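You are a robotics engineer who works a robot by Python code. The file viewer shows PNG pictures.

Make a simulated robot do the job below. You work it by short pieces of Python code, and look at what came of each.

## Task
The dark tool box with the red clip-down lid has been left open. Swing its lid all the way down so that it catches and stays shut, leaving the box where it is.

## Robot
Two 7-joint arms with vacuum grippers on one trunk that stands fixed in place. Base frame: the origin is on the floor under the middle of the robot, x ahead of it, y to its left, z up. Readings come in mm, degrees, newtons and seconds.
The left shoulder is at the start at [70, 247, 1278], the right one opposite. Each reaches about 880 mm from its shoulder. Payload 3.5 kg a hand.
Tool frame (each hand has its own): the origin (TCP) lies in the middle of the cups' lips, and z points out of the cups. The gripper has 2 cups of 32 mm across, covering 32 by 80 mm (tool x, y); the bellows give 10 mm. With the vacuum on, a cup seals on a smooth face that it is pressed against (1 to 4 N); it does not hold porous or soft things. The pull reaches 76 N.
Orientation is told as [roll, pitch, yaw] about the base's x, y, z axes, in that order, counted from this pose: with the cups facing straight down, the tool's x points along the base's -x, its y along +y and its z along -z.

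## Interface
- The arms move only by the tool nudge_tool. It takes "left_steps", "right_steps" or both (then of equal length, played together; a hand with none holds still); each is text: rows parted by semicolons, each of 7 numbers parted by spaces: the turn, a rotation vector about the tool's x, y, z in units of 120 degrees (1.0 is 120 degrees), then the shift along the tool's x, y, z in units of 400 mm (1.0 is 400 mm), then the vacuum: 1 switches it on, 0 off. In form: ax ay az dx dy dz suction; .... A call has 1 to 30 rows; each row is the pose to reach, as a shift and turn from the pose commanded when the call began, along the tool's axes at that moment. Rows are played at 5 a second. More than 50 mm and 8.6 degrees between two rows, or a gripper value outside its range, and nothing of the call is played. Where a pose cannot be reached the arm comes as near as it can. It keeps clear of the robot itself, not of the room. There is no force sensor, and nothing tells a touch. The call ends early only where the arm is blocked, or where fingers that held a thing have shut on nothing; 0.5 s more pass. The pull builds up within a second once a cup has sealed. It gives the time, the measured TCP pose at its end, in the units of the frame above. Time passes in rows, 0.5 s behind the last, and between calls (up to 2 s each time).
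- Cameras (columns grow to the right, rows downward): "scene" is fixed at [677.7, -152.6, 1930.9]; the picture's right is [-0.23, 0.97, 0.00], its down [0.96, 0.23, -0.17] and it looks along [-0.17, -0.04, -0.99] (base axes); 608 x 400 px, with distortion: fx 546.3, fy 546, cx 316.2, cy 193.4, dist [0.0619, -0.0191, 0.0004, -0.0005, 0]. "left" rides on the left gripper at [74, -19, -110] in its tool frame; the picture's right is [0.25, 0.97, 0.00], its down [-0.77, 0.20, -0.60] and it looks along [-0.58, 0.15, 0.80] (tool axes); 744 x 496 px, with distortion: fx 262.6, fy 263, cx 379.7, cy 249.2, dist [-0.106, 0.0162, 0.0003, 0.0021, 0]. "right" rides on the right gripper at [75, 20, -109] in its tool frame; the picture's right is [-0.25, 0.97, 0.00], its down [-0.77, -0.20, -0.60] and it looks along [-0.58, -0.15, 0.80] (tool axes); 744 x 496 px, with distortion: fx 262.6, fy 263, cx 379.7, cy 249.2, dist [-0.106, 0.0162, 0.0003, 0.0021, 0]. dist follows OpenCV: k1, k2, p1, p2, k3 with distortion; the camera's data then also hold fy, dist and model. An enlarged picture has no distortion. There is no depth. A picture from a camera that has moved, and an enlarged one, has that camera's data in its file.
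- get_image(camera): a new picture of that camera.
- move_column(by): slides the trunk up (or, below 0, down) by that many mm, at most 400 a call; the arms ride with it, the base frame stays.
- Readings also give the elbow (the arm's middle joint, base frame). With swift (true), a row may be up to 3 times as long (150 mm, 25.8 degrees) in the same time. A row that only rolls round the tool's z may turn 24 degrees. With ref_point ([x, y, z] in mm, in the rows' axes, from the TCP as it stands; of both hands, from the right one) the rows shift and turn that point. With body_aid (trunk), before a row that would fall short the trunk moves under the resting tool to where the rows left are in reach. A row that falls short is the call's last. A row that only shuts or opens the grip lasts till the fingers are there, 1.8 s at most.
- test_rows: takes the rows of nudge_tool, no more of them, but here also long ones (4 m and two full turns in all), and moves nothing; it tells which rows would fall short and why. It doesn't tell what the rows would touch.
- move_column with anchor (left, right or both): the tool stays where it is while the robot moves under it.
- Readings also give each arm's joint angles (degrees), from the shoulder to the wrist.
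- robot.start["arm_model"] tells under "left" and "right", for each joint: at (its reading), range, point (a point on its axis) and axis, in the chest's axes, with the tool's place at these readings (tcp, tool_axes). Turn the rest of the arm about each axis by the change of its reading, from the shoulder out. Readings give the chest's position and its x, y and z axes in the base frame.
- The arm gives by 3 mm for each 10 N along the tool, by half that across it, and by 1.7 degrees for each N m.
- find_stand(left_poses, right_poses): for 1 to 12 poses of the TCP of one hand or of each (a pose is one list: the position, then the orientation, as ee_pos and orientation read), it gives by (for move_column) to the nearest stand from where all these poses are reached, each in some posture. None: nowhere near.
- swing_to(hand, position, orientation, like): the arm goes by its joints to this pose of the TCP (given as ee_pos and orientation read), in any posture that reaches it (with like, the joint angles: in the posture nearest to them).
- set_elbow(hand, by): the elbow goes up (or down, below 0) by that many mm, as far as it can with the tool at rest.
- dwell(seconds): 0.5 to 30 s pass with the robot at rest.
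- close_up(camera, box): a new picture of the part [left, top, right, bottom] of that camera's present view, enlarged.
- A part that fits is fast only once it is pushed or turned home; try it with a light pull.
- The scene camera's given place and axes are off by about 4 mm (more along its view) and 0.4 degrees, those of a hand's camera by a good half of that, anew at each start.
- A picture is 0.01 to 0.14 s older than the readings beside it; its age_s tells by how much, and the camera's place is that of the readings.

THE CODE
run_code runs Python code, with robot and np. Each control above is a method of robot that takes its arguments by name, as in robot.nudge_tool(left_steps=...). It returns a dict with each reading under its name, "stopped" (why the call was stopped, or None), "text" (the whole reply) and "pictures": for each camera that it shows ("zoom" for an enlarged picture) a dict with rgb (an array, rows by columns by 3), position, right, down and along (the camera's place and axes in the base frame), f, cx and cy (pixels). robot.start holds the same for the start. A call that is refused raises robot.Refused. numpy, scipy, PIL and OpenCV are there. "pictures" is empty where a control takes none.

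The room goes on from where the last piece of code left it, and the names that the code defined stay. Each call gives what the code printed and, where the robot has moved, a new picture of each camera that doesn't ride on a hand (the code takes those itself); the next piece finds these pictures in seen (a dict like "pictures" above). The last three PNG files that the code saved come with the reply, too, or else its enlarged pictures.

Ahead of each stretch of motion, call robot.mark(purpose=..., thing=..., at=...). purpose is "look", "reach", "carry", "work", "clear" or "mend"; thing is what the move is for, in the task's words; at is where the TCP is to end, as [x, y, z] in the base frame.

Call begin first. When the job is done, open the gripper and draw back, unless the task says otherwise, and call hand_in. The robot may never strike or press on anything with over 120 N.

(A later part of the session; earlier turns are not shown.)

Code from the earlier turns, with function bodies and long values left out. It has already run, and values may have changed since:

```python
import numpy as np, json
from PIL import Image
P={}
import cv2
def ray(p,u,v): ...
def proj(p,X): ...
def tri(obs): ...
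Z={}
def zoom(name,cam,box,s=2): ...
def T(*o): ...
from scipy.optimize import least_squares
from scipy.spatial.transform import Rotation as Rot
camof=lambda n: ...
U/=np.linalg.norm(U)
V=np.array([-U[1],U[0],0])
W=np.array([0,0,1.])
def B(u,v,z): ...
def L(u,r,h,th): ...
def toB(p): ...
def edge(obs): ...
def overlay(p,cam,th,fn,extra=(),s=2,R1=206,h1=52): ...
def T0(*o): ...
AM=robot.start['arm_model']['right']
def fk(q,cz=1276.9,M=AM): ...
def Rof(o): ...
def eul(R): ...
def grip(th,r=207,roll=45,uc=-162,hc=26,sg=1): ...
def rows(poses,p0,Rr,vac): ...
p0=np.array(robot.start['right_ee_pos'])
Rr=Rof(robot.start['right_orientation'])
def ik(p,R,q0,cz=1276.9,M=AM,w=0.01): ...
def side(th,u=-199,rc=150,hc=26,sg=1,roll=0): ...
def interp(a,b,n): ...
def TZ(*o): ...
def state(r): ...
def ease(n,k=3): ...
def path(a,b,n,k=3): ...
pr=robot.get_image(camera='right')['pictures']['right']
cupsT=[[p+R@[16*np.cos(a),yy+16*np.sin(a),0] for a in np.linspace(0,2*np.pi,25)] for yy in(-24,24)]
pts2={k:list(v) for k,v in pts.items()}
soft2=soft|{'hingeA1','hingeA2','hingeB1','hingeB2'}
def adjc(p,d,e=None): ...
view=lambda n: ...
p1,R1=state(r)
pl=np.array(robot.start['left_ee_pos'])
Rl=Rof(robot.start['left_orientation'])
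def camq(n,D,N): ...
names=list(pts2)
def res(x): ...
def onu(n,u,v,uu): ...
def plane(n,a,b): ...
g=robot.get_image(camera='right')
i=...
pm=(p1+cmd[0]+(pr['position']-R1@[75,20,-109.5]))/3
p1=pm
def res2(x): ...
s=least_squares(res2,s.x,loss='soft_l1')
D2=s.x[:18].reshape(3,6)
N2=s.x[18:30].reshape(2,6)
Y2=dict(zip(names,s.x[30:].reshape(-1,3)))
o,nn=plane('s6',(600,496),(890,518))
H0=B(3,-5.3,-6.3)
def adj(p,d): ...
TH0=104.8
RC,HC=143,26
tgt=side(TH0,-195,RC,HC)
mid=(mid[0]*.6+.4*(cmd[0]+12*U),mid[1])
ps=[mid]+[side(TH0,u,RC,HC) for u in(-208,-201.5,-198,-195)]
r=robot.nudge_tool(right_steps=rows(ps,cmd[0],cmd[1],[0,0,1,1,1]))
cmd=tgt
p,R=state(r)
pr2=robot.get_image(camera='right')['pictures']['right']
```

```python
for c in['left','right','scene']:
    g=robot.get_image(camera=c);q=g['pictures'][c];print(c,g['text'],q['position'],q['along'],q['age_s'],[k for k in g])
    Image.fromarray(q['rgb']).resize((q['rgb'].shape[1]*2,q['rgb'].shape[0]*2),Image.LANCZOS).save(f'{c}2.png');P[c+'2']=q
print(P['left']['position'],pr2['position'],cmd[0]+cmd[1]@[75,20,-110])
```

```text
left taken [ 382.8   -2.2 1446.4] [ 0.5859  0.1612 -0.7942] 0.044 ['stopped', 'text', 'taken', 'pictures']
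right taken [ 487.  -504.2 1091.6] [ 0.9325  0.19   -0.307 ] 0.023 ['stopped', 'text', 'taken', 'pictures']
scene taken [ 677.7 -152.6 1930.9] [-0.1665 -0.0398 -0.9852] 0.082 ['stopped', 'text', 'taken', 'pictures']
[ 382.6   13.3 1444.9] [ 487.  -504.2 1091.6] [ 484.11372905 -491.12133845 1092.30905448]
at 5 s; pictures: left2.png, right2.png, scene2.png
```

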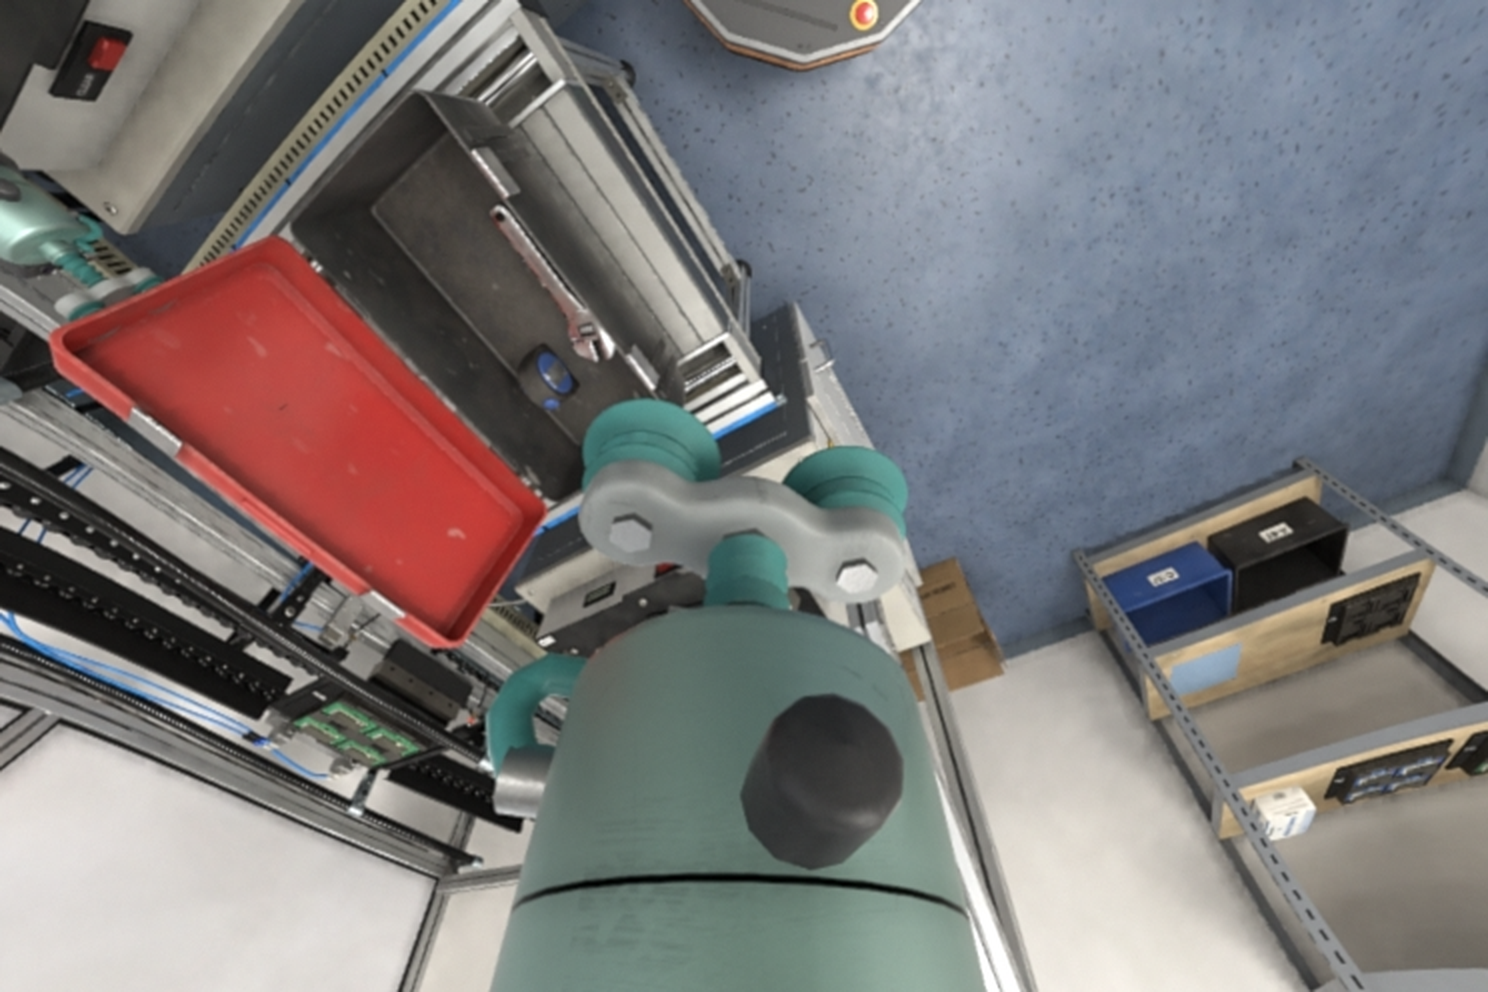

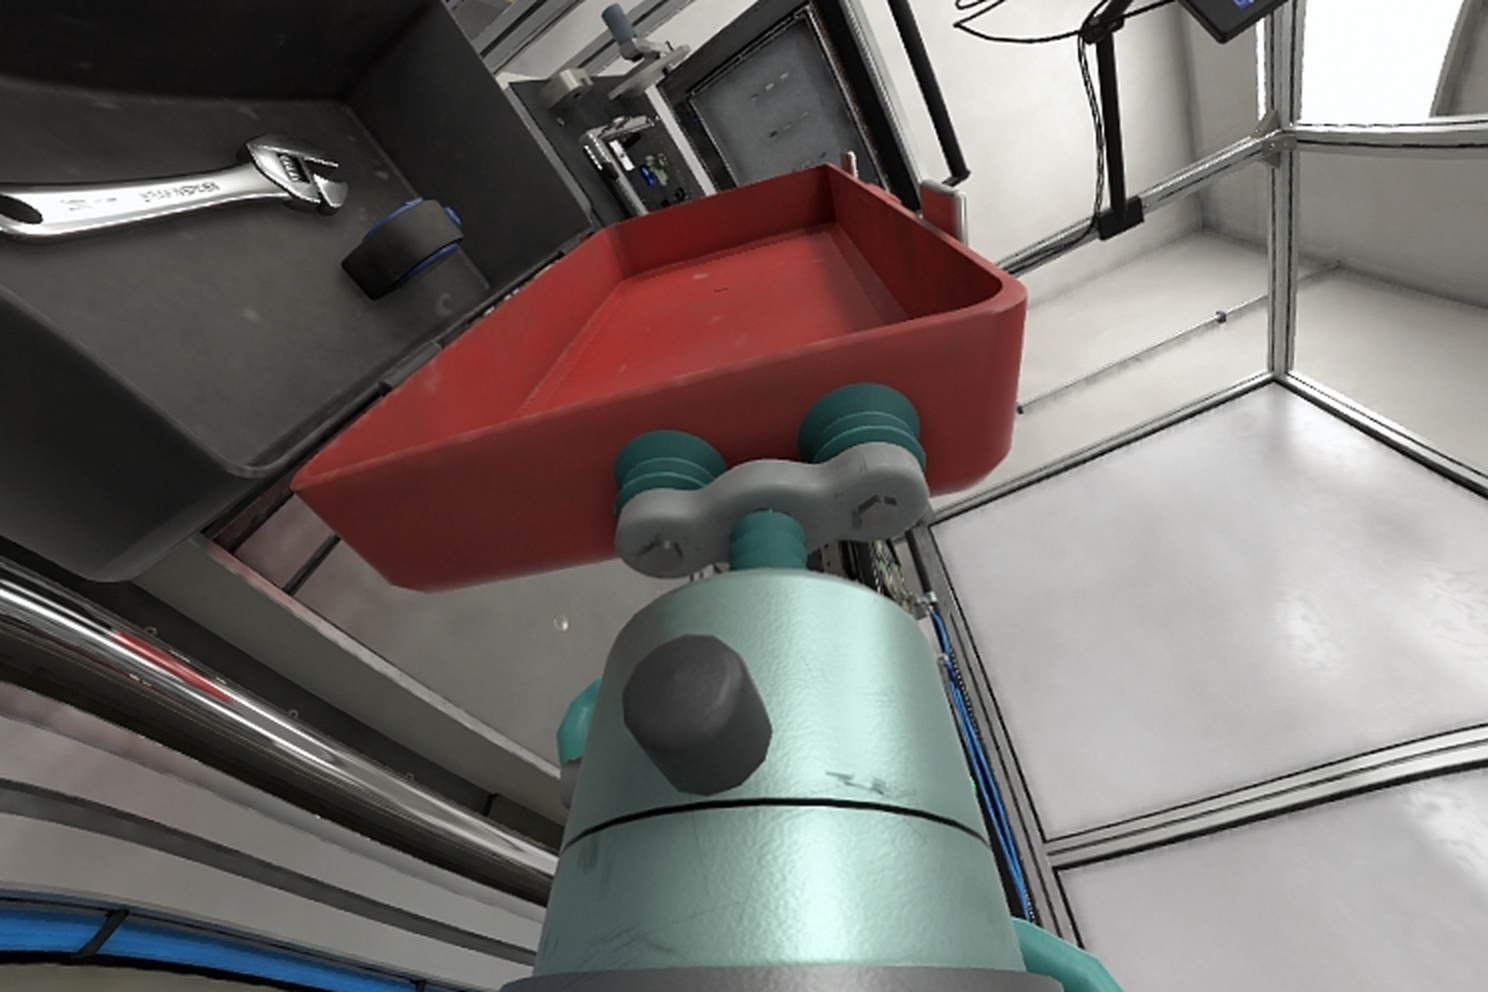

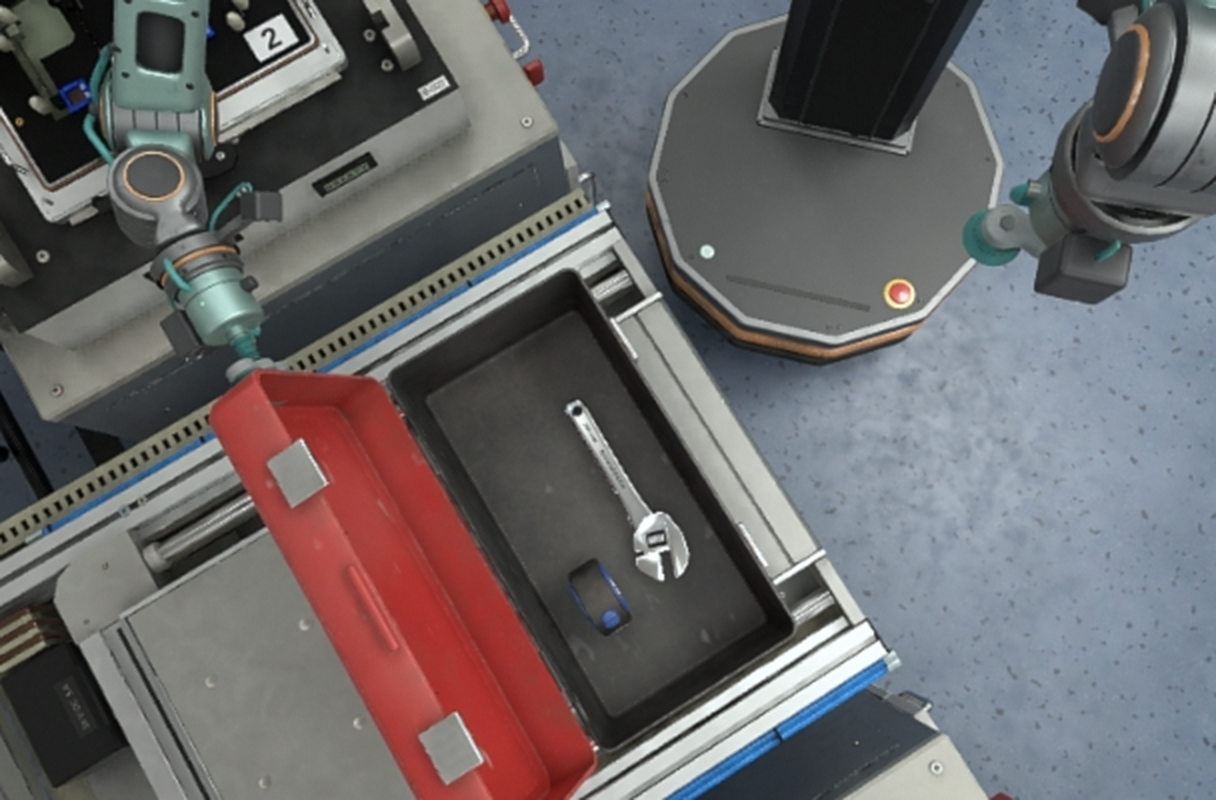

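```python
def shift(a,b,box,m=24):
    l,t,rr,bb=box;k=4
    A=cv2.resize(cv2.cvtColor(a,cv2.COLOR_RGB2GRAY),None,fx=k,fy=k,interpolation=cv2.INTER_CUBIC);Bq=cv2.resize(cv2.cvtColor(b,cv2.COLOR_RGB2GRAY),None,fx=k,fy=k,interpolation=cv2.INTER_CUBIC)
    l0,t0=max(l-m,0),max(t-m,0)
    sc=cv2.matchTemplate(Bq[t0*k:(bb+m)*k,l0*k:(rr+m)*k],A[t*k:bb*k,l*k:rr*k],cv2.TM_CCOEFF_NORMED);_,mx,_,loc=cv2.minMaxLoc(sc)
    return loc[0]/k+l0-l,loc[1]/k+t0-t,round(mx,2)
for i in range(5):
    q=robot.get_image(camera='scene')['pictures']['scene']
    print(q['age_s'],'cup',shift(P['scene']['rgb'],q['rgb'],(494,108,522,136)),'button',shift(P['scene']['rgb'],q['rgb'],(440,137,462,158)),'wrench',shift(P['scene']['rgb'],q['rgb'],(315,255,348,293)),'fixed',shift(P['scene']['rgb'],q['rgb'],(150,72,195,102)))
qs=adjc(P['scene'],D2[0]);pl2=np.array(r['left_ee_pos']);Rl2=Rof(r['left_orientation'])
print('expected cup shift by readings',proj(qs,pl2+Rl2@[0,-24,-20])-proj(qs,pl+Rl@[0,-24,-20]))
print(robot.test_rows(right_steps=rows([side(t,-195,RC,HC) for t in np.linspace(TH0,-2,15)],cmd[0],cmd[1],1))['text'])
```

```text
0.082 cup (-10.25, -4.5, 0.78) button (-1.0, -1.0, 0.98) wrench (-1.25, -1.0, 0.98) fixed (0.0, 0.0, 1.0)
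0.082 cup (-10.25, -4.5, 0.78) button (-1.0, -1.0, 0.97) wrench (-1.25, -1.0, 0.98) fixed (0.0, 0.0, 1.0)
0.082 cup (-10.25, -4.5, 0.78) button (-1.0, -1.0, 0.98) wrench (-1.25, -1.0, 0.98) fixed (0.0, 0.0, 1.0)
0.082 cup (-10.25, -4.5, 0.78) button (-1.0, -1.0, 0.98) wrench (-1.25, -1.0, 0.98) fixed (0.0, 0.0, 1.0)
0.082 cup (-10.25, -4.5, 0.78) button (-1.0, -1.0, 0.98) wrench (-1.25, -1.0, 0.98) fixed (0.0, 0.0, 1.0)
expected cup shift by readings [[-13.45768397  -4.97055419]]
every row is in reach
at 5 s; pictures: scene
```

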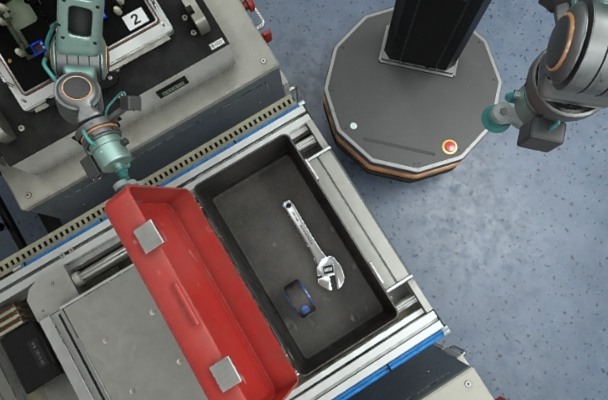

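```python
r=robot.dwell(seconds=0.5);print(r['text'])
p,R=state(r);print(toB(p),toB(cmd[0]),Rot.from_matrix(cmd[1].T@R).as_rotvec(degrees=True).round(2))
q=robot.get_image(camera='right')['pictures']['right'];overlay(q,3,TH0,'o1.png',R1=208)
```

```text
t: 5.5
left_ee_pos: [449.5, 27.9, 1334.7]
left_orientation: [0.0, -0.1, -0.4]
left_joint angles: [155.2, 11.5, 53.2, 99.6, 55.9, -59.6, -3.9]
left_elbow: [236.2, 292.1, 1592.5]
right_ee_pos: [604.8, -494.4, 1038.2]
right_orientation: [86.9, 14.0, -48.6]
right_joint angles: [95.7, 62.9, 23.4, 74.3, -62.0, -23.3, 28.2]
right_elbow: [245.2, -557.1, 1269.7]
trunk travel left (down, up): [-774.0, 66.0]
chest position: [-3.4, -53.5, 1282.3]
chest axes: [[1.0, -0.0011, 0.0038], [0.0009, 0.9991, 0.0413], [-0.0038, -0.0413, 0.9991]]
[-221.4  -81.4  116. ] [-195.   -61.7  131.6] [ 2.29 -3.17 -0.71]
at 5 s; pictures: scene, o1.png
```

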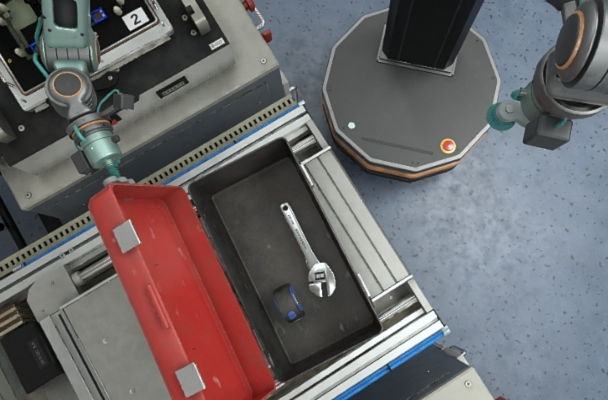

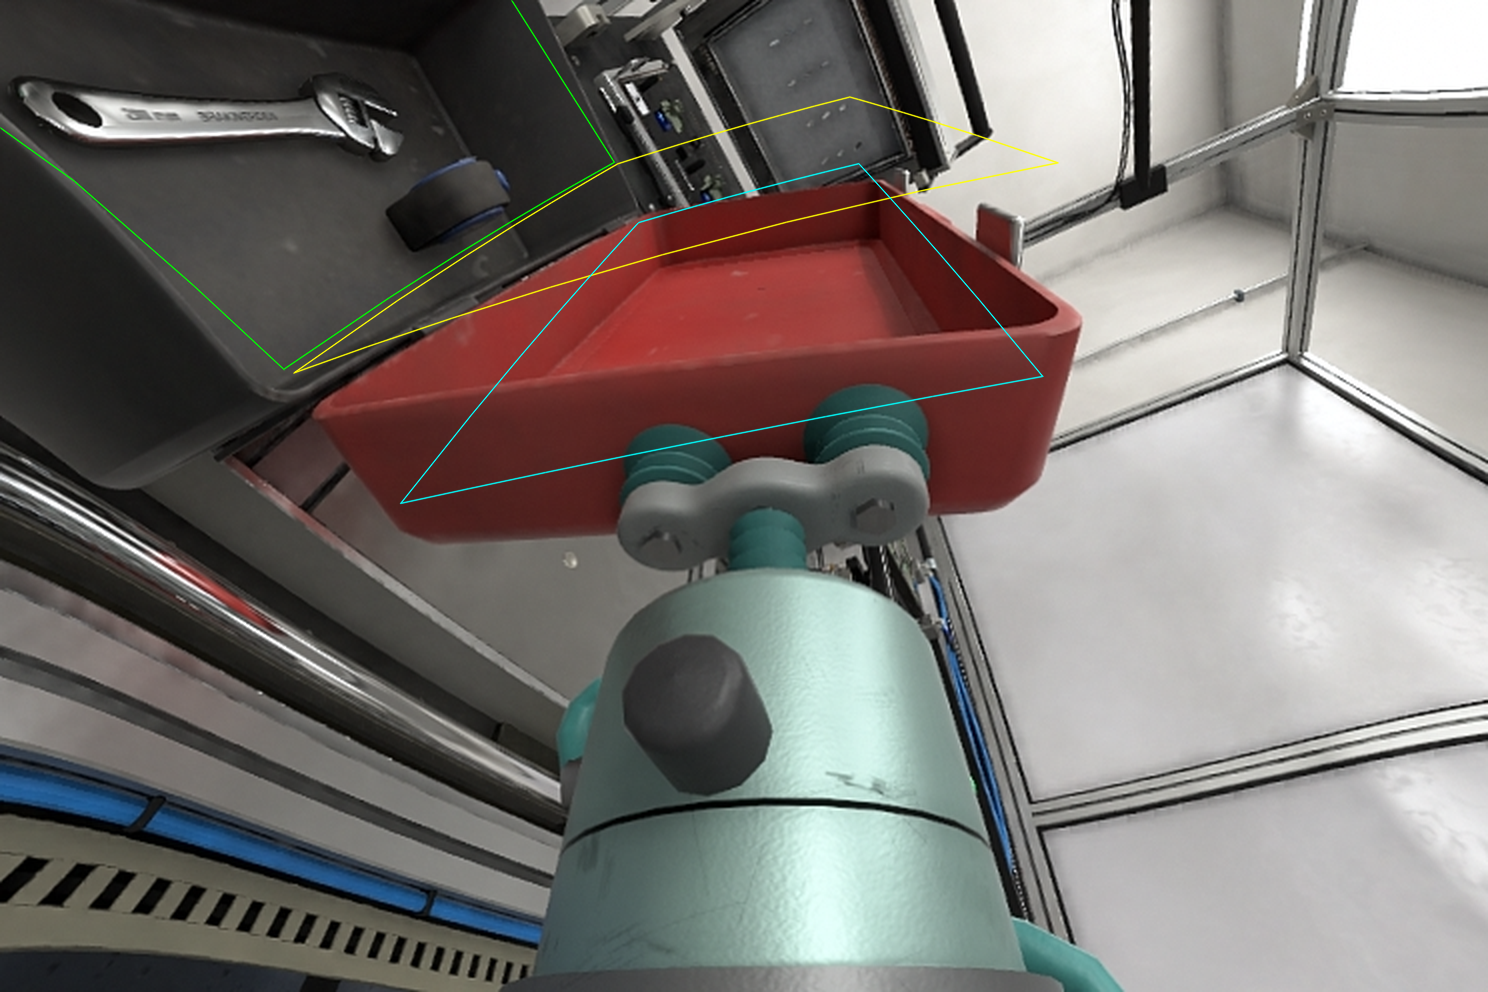

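```python
AL=robot.start['arm_model']['left']
data=[(3.5,[154.8,2.7,54.4,91.9,56.7,-63.6,-2.5],[89.8,67.2,28.8,69.3,-70.6,-30.2,36.1],[0.6,-1.1,1276.9],[[1.0,-0.0002,-0.0001],[0.0002,1.0,0.0003],[0.0001,-0.0003,1.0]]),
(5.0,[155.0,5.5,54.0,94.3,56.4,-62.4,-3.0],[91.3,62.5,28.3,70.5,-66.5,-26.1,33.7],[-1.5,-30.5,1280.4],[[1.0,0.0011,0.0008],[-0.0011,0.9997,0.0242],[-0.0008,-0.0242,0.9997]]),
(5.5,r['left_joint angles'],r['right_joint angles'],r['chest position'],r['chest axes'])]
print('cmd',cmd[0].round(1),eul(cmd[1]).round(1))
for t,ql,qr,c,A in data:
    for nm,q,M in[('L',ql,AL),('R',qr,AM)]:
        a,b,pp=fk(np.array(q),1276.9,M);w=np.array(c)+np.array(A).T@(a-[0.7,-0.9,1276.9])
        print(t,nm,'untilted',a.round(1),eul(b).round(1),'world',w.round(1),'elbow',pp[3].round(),'wrist w',(np.array(c)+np.array(A).T@(pp[5]-[0.7,-0.9,1276.9])).round())
q=robot.get_image(camera='left')['pictures']['left'];Image.fromarray(q['rgb']).resize((1488,992),Image.LANCZOS).save('left3.png')
q=robot.get_image(camera='scene')['pictures']['scene'];overlay(q,0,TH0,'scene3.png',R1=208);print(q['age_s'])
zoom('s8','scene',[300,0,608,200]);
```

```text
cmd [ 609.7 -461.8 1053.8] [ 90.   14.8 -45.4]
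3.5 L untilted [ 458.3   32.9 1334.4] [-0.  -0.1  0. ] world [ 458.2   32.6 1334.4] elbow [ 239.  238. 1593.] wrist w [ 458.   33. 1524.]
3.5 R untilted [ 579.1 -484.7 1062.2] [ 89.9  15.2 -45.6] world [ 578.9 -484.9 1062. ] elbow [ 223. -571. 1249.] wrist w [ 443. -618. 1062.]
5.0 L untilted [ 458.1   49.3 1332.5] [-0.8 -0.1 -0.1] world [ 455.8   18.8 1337.6] elbow [ 238.  255. 1594.] wrist w [ 455.   17. 1528.]
5.0 R untilted [ 611.6 -449.2 1059.7] [ 88.8  14.7 -45.7] world [ 610.1 -472.8 1053. ] elbow [ 249. -558. 1254.] wrist w [ 475. -606. 1053.]
5.5 L untilted [ 455.1   83.3 1323.9] [-2.3  0.1 -0.3] world [ 450.9   28.2 1334.5] elbow [ 236.  293. 1591.] wrist w [ 451.   28. 1524.]
5.5 R untilted [ 610.3 -452.  1047.7] [ 85.1  12.4 -48.9] world [ 606.6 -495.4 1037. ] elbow [ 246. -560. 1266.] wrist w [ 466. -623. 1047.]
0.061
s8 (397, 608, 3) {'f': 1090.5, 'cx': 33.1, 'cy': 383.6}
at 5 s; pictures: left3.png, scene3.png, s8.png
```

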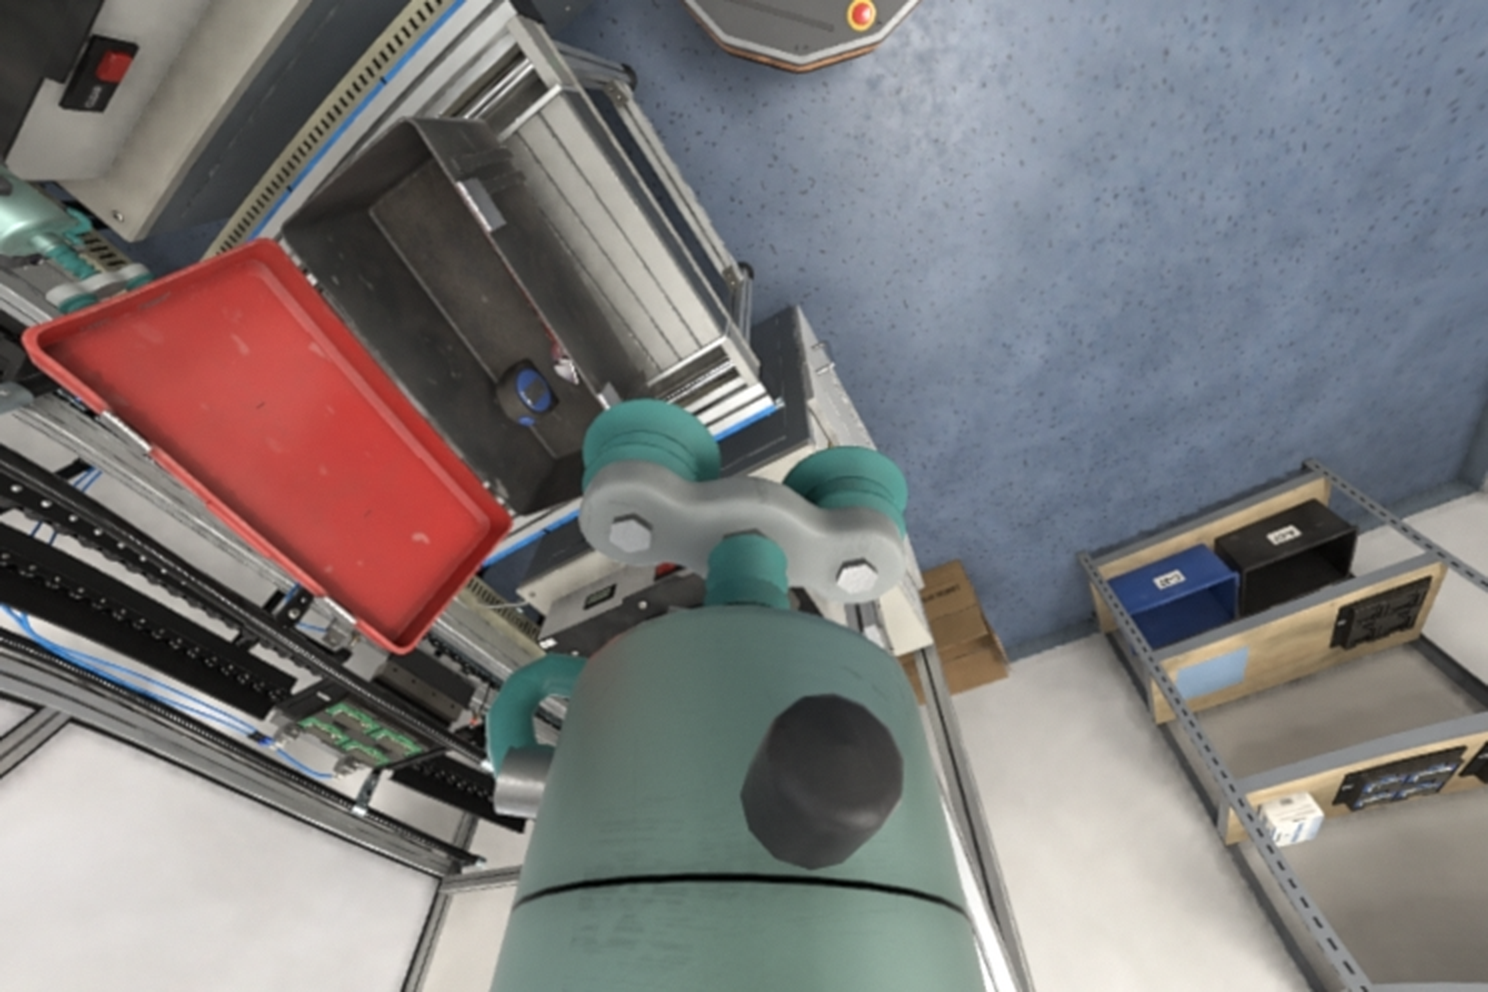

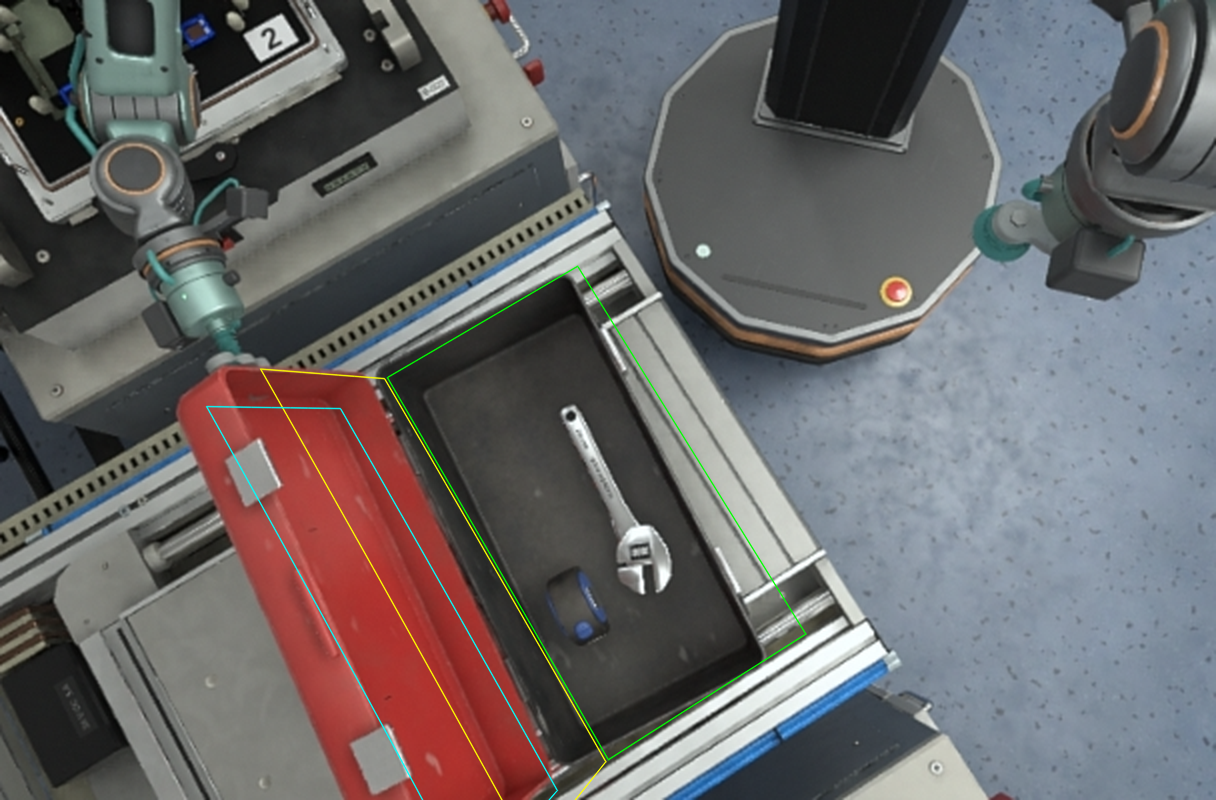

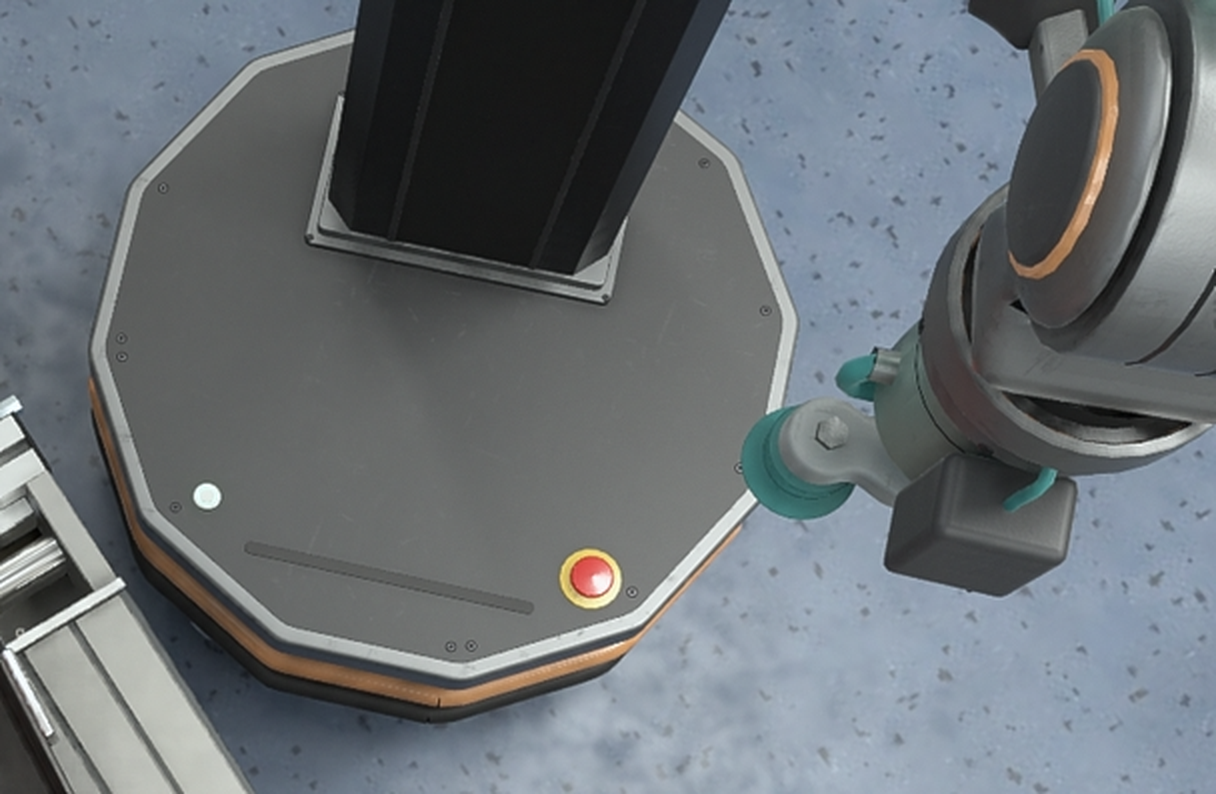

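```python
Z['r0']=P['right']
def TT(*o):
    X_,e=tri([(camq(n,D2,N2),u/2-.25,v/2-.25) for n,u,v in o]);return toB(X_),e
def onv(n,u,v,vv):
    o,d=ray(camq(n,D2,N2),u/2-.25,v/2-.25);return toB(o+d*(vv-(o-H0)@V)/(d@V))
print('L btn',TT(('r3',1105,283),('lf',660,567)))
print('L label1',TT(('r0',1276,586),('r5',115,85)))
print('L lid hinge+v',TT(('r0',1397,670),('rf',690,108)))
print('L lid top-v',TT(('r0',1270,915),('rf',880,207)))
print('R btn',TT(('sf',217,249),('r0',590,288),('lf',98,50)),'R label1',TT(('sf',141,110),('r0',435,222)),'R label2',TT(('sf',272,40),('r0',480,41)))
for vv in(-100,-140,-180):print('handle end',onv('rf',955,180,vv),onv('rf',925,200,vv))
for e in[(221,-567,1252),(246,-585,1245),(241,-609,1252)]:print('elbow',toB(np.array(e,float)))
im=Image.fromarray(P['right']['rgb']).crop((0,0,200,300)).resize((800,1200),Image.LANCZOS);im.save('a.png')
zoom('s9','scene',[0,0,240,160]);
zoom('r7','right',[280,160,500,300]);
```

```text
L btn (array([ 428.9,   -9.6, -100.1]), [2.0, 2.0])
L label1 (array([557.7,  61.7, -27. ]), [1.3, 1.3])
L lid hinge+v (array([735.1,  84.7,  81.4]), [0.6, 0.6])
L lid top-v (array([ 662.1, -220.5,  298.5]), [12.2, 12.2])
R btn (array([-433.2,  -90.7,  -98.1]), [1.1, 1.5, 0.7]) R label1 (array([-565.9,  -75.2,  -31. ]), [0.6, 0.6]) R label2 (array([-567.6,   69.2,  -33.8]), [0.5, 0.5])
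handle end [ 115.4 -100.   289. ] [ 104.3 -100.   260.7]
handle end [ 283.6 -140.   330.6] [ 268.5 -140.   291.9]
handle end [ 451.9 -180.   372.2] [ 432.7 -180.   323.1]
elbow [-545.5  136.7  329.8]
elbow [-540.4  106.3  322.8]
elbow [-560.8   92.7  329.8]
s9 (397, 608, 3) {'f': 1362.6, 'cx': 785.1, 'cy': 478.6}
r7 (500, 744, 3) {'f': 860.5, 'cx': 337.0, 'cy': 315.9}
at 5 s; pictures: a.png, s9.png, r7.png
```

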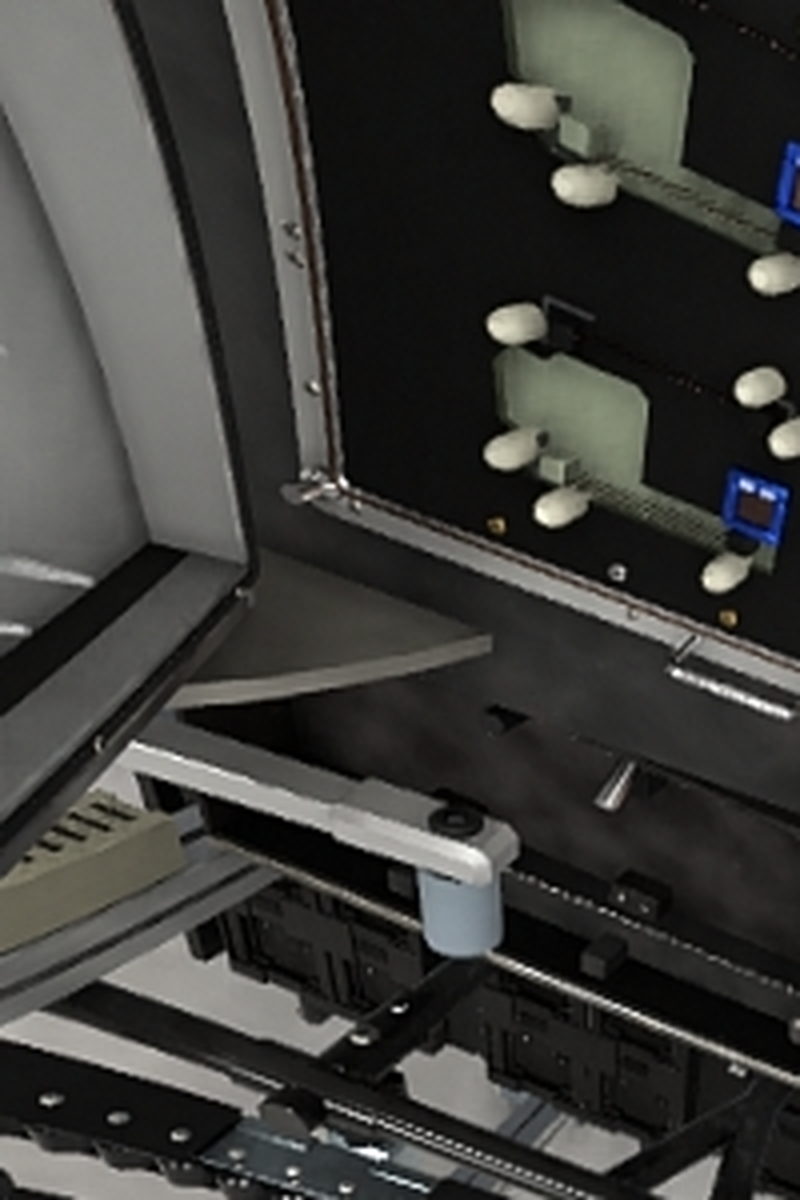

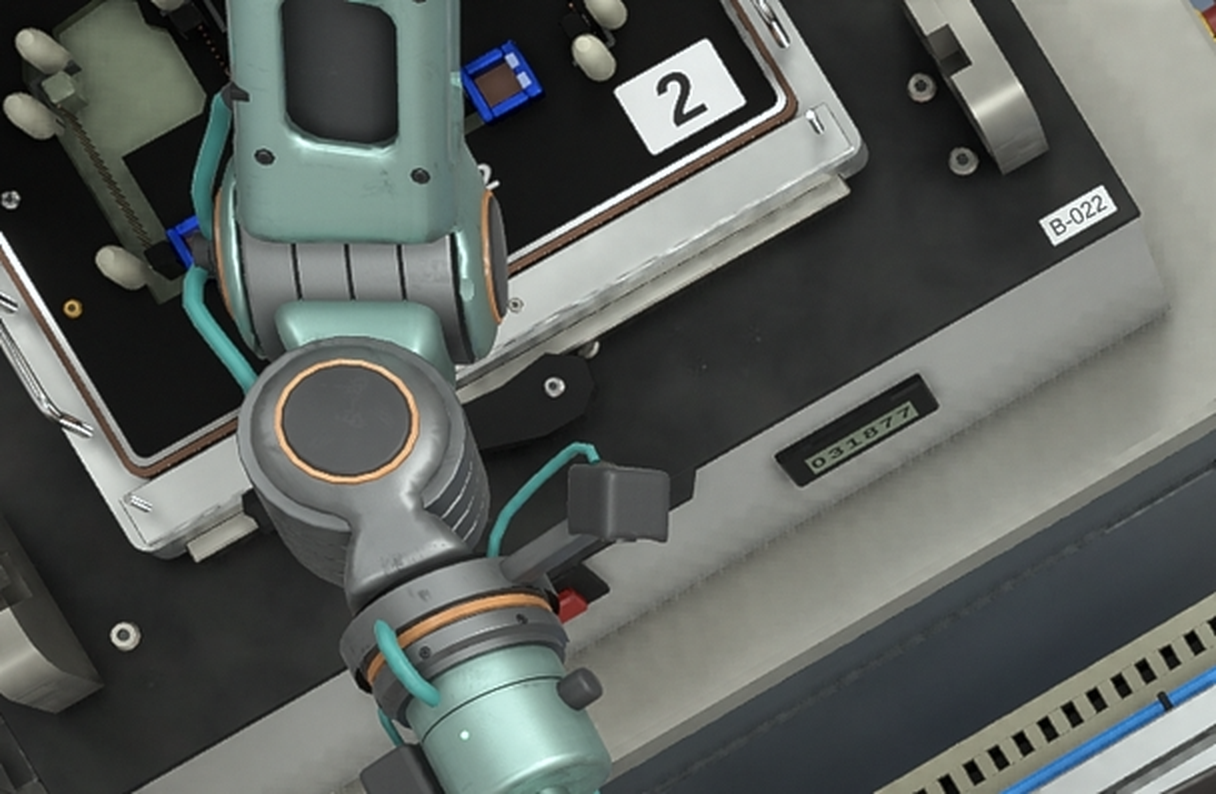

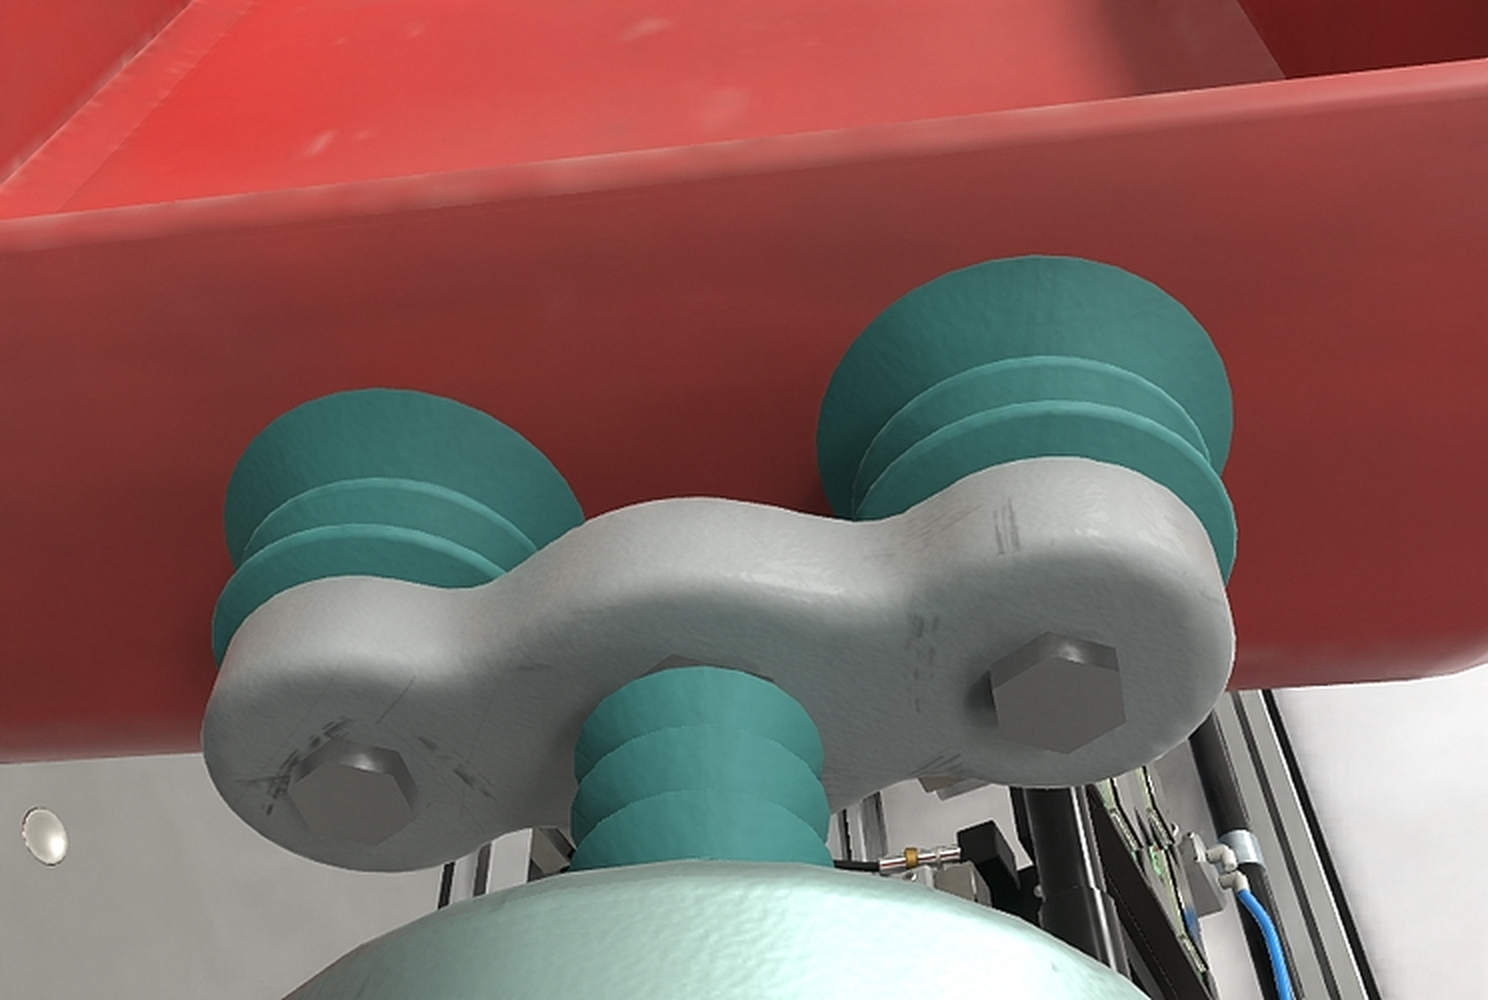

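```python
def edgeV(obs):
    A=[];b=[]
    for n,u,v in obs:
        o,d=ray(camq(n,D2,N2),u/2-.25,v/2-.25)
        o2=np.array([(o-H0)@U,(o-H0)@W]);d2=np.array([d@U,d@W]);d2/=np.linalg.norm(d2);nn=np.array([-d2[1],d2[0]])
        A.append(nn);b.append(nn@o2)
    x=np.linalg.lstsq(np.array(A),np.array(b),rcond=None)[0];return x.round(1),(np.array(A)@x-b).round(1)
def onz(n,u,v,zz):
    o,d=ray(camq(n,D2,N2),u/2-.25,v/2-.25);return toB(o+d*(zz-(o-H0)@W)/(d@W))
e1=edgeV([('r0',1295,963),('r0',1480,888),('r5',850,10),('r5',940,215)]);print('white face edge',e1)
e2=edgeV([('r0',1280,908),('r0',1480,815),('r5',770,10),('r5',835,205)]);print('inner top',e2)
e3=edgeV([('r0',1230,760),('r0',1385,680),('rf',695,118),('rf',730,185)]);print('inner hinge',e3)
print('inner top -v end',onu('r5',838,218,e2[0][0]),onu('r0',1270,912,e2[0][0]),'+v end',onu('rf',803,25,e2[0][0]))
a=onu('r5',975,215,e1[0][0]+20);print('attach',a,'bar',onv('r5',1055,140,a[1]))
print('left post foot',onz('r2',1330,770,-160),onz('r2',1488,850,-120))
print('right fixture corners',onz('r0',160,245,-30),onz('r0',445,350,-30))
for vv in(-150,-180,-210):print('R lid side',onv('r0',125,287,vv),onv('r0',0,410,vv))
for zz in(40,80,120):print('R lid hinge edge',onz('r0',125,287,zz),onz('r0',62,0,zz))
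for nm in('right1',):
    Image.fromarray(P[nm]['rgb']).crop((230,0,530,140)).resize((1500,700),Image.LANCZOS).save('a.png')
Image.fromarray(P['right']['rgb']).crop((540,160,744,496)).resize((816,1344),Image.LANCZOS).save('b.png')
Image.fromarray(P['left']['rgb']).crop((0,0,150,300)).resize((600,1200),Image.LANCZOS).save('c.png')
```

```text
white face edge (array([647.8, 337.9]), array([-18.1,  15.8,   6.2,  -3.8]))
inner top (array([618.2, 288.3]), array([-17.1,  15.2,  -0.9,   2.9]))
inner hinge (array([765.7,  76.3]), array([-0.7,  0.7, -1.7,  1.7]))
inner top -v end [ 618.2 -193.9  284.5] [ 618.2 -214.8  306.7] +v end [618.2  84.2 290.5]
attach [ 667.8 -244.6  363.8] bar [ 726.9 -244.6  432.2]
left post foot [ 545.3  250.6 -160. ] [ 640.5  265.4 -120. ]
right fixture corners [-811.6 -218.1  -30. ] [-530.2 -187.8  -30. ]
R lid side [-689.9 -150.   125.9] [-633.3 -150.   248.6]
R lid side [-726.5 -180.    90.5] [-663.6 -180.   226.9]
R lid side [-763.1 -210.    55.2] [-694.  -210.   205.2]
R lid hinge edge [-778.9 -222.9   40. ] [-776.5  -29.5   40. ]
R lid hinge edge [-737.4 -189.    80. ] [-735.3  -14.7   80. ]
R lid hinge edge [-696. -155.  120.] [-6.941e+02  2.000e-01  1.200e+02]
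at 5 s; pictures: a.png, b.png, c.png
```

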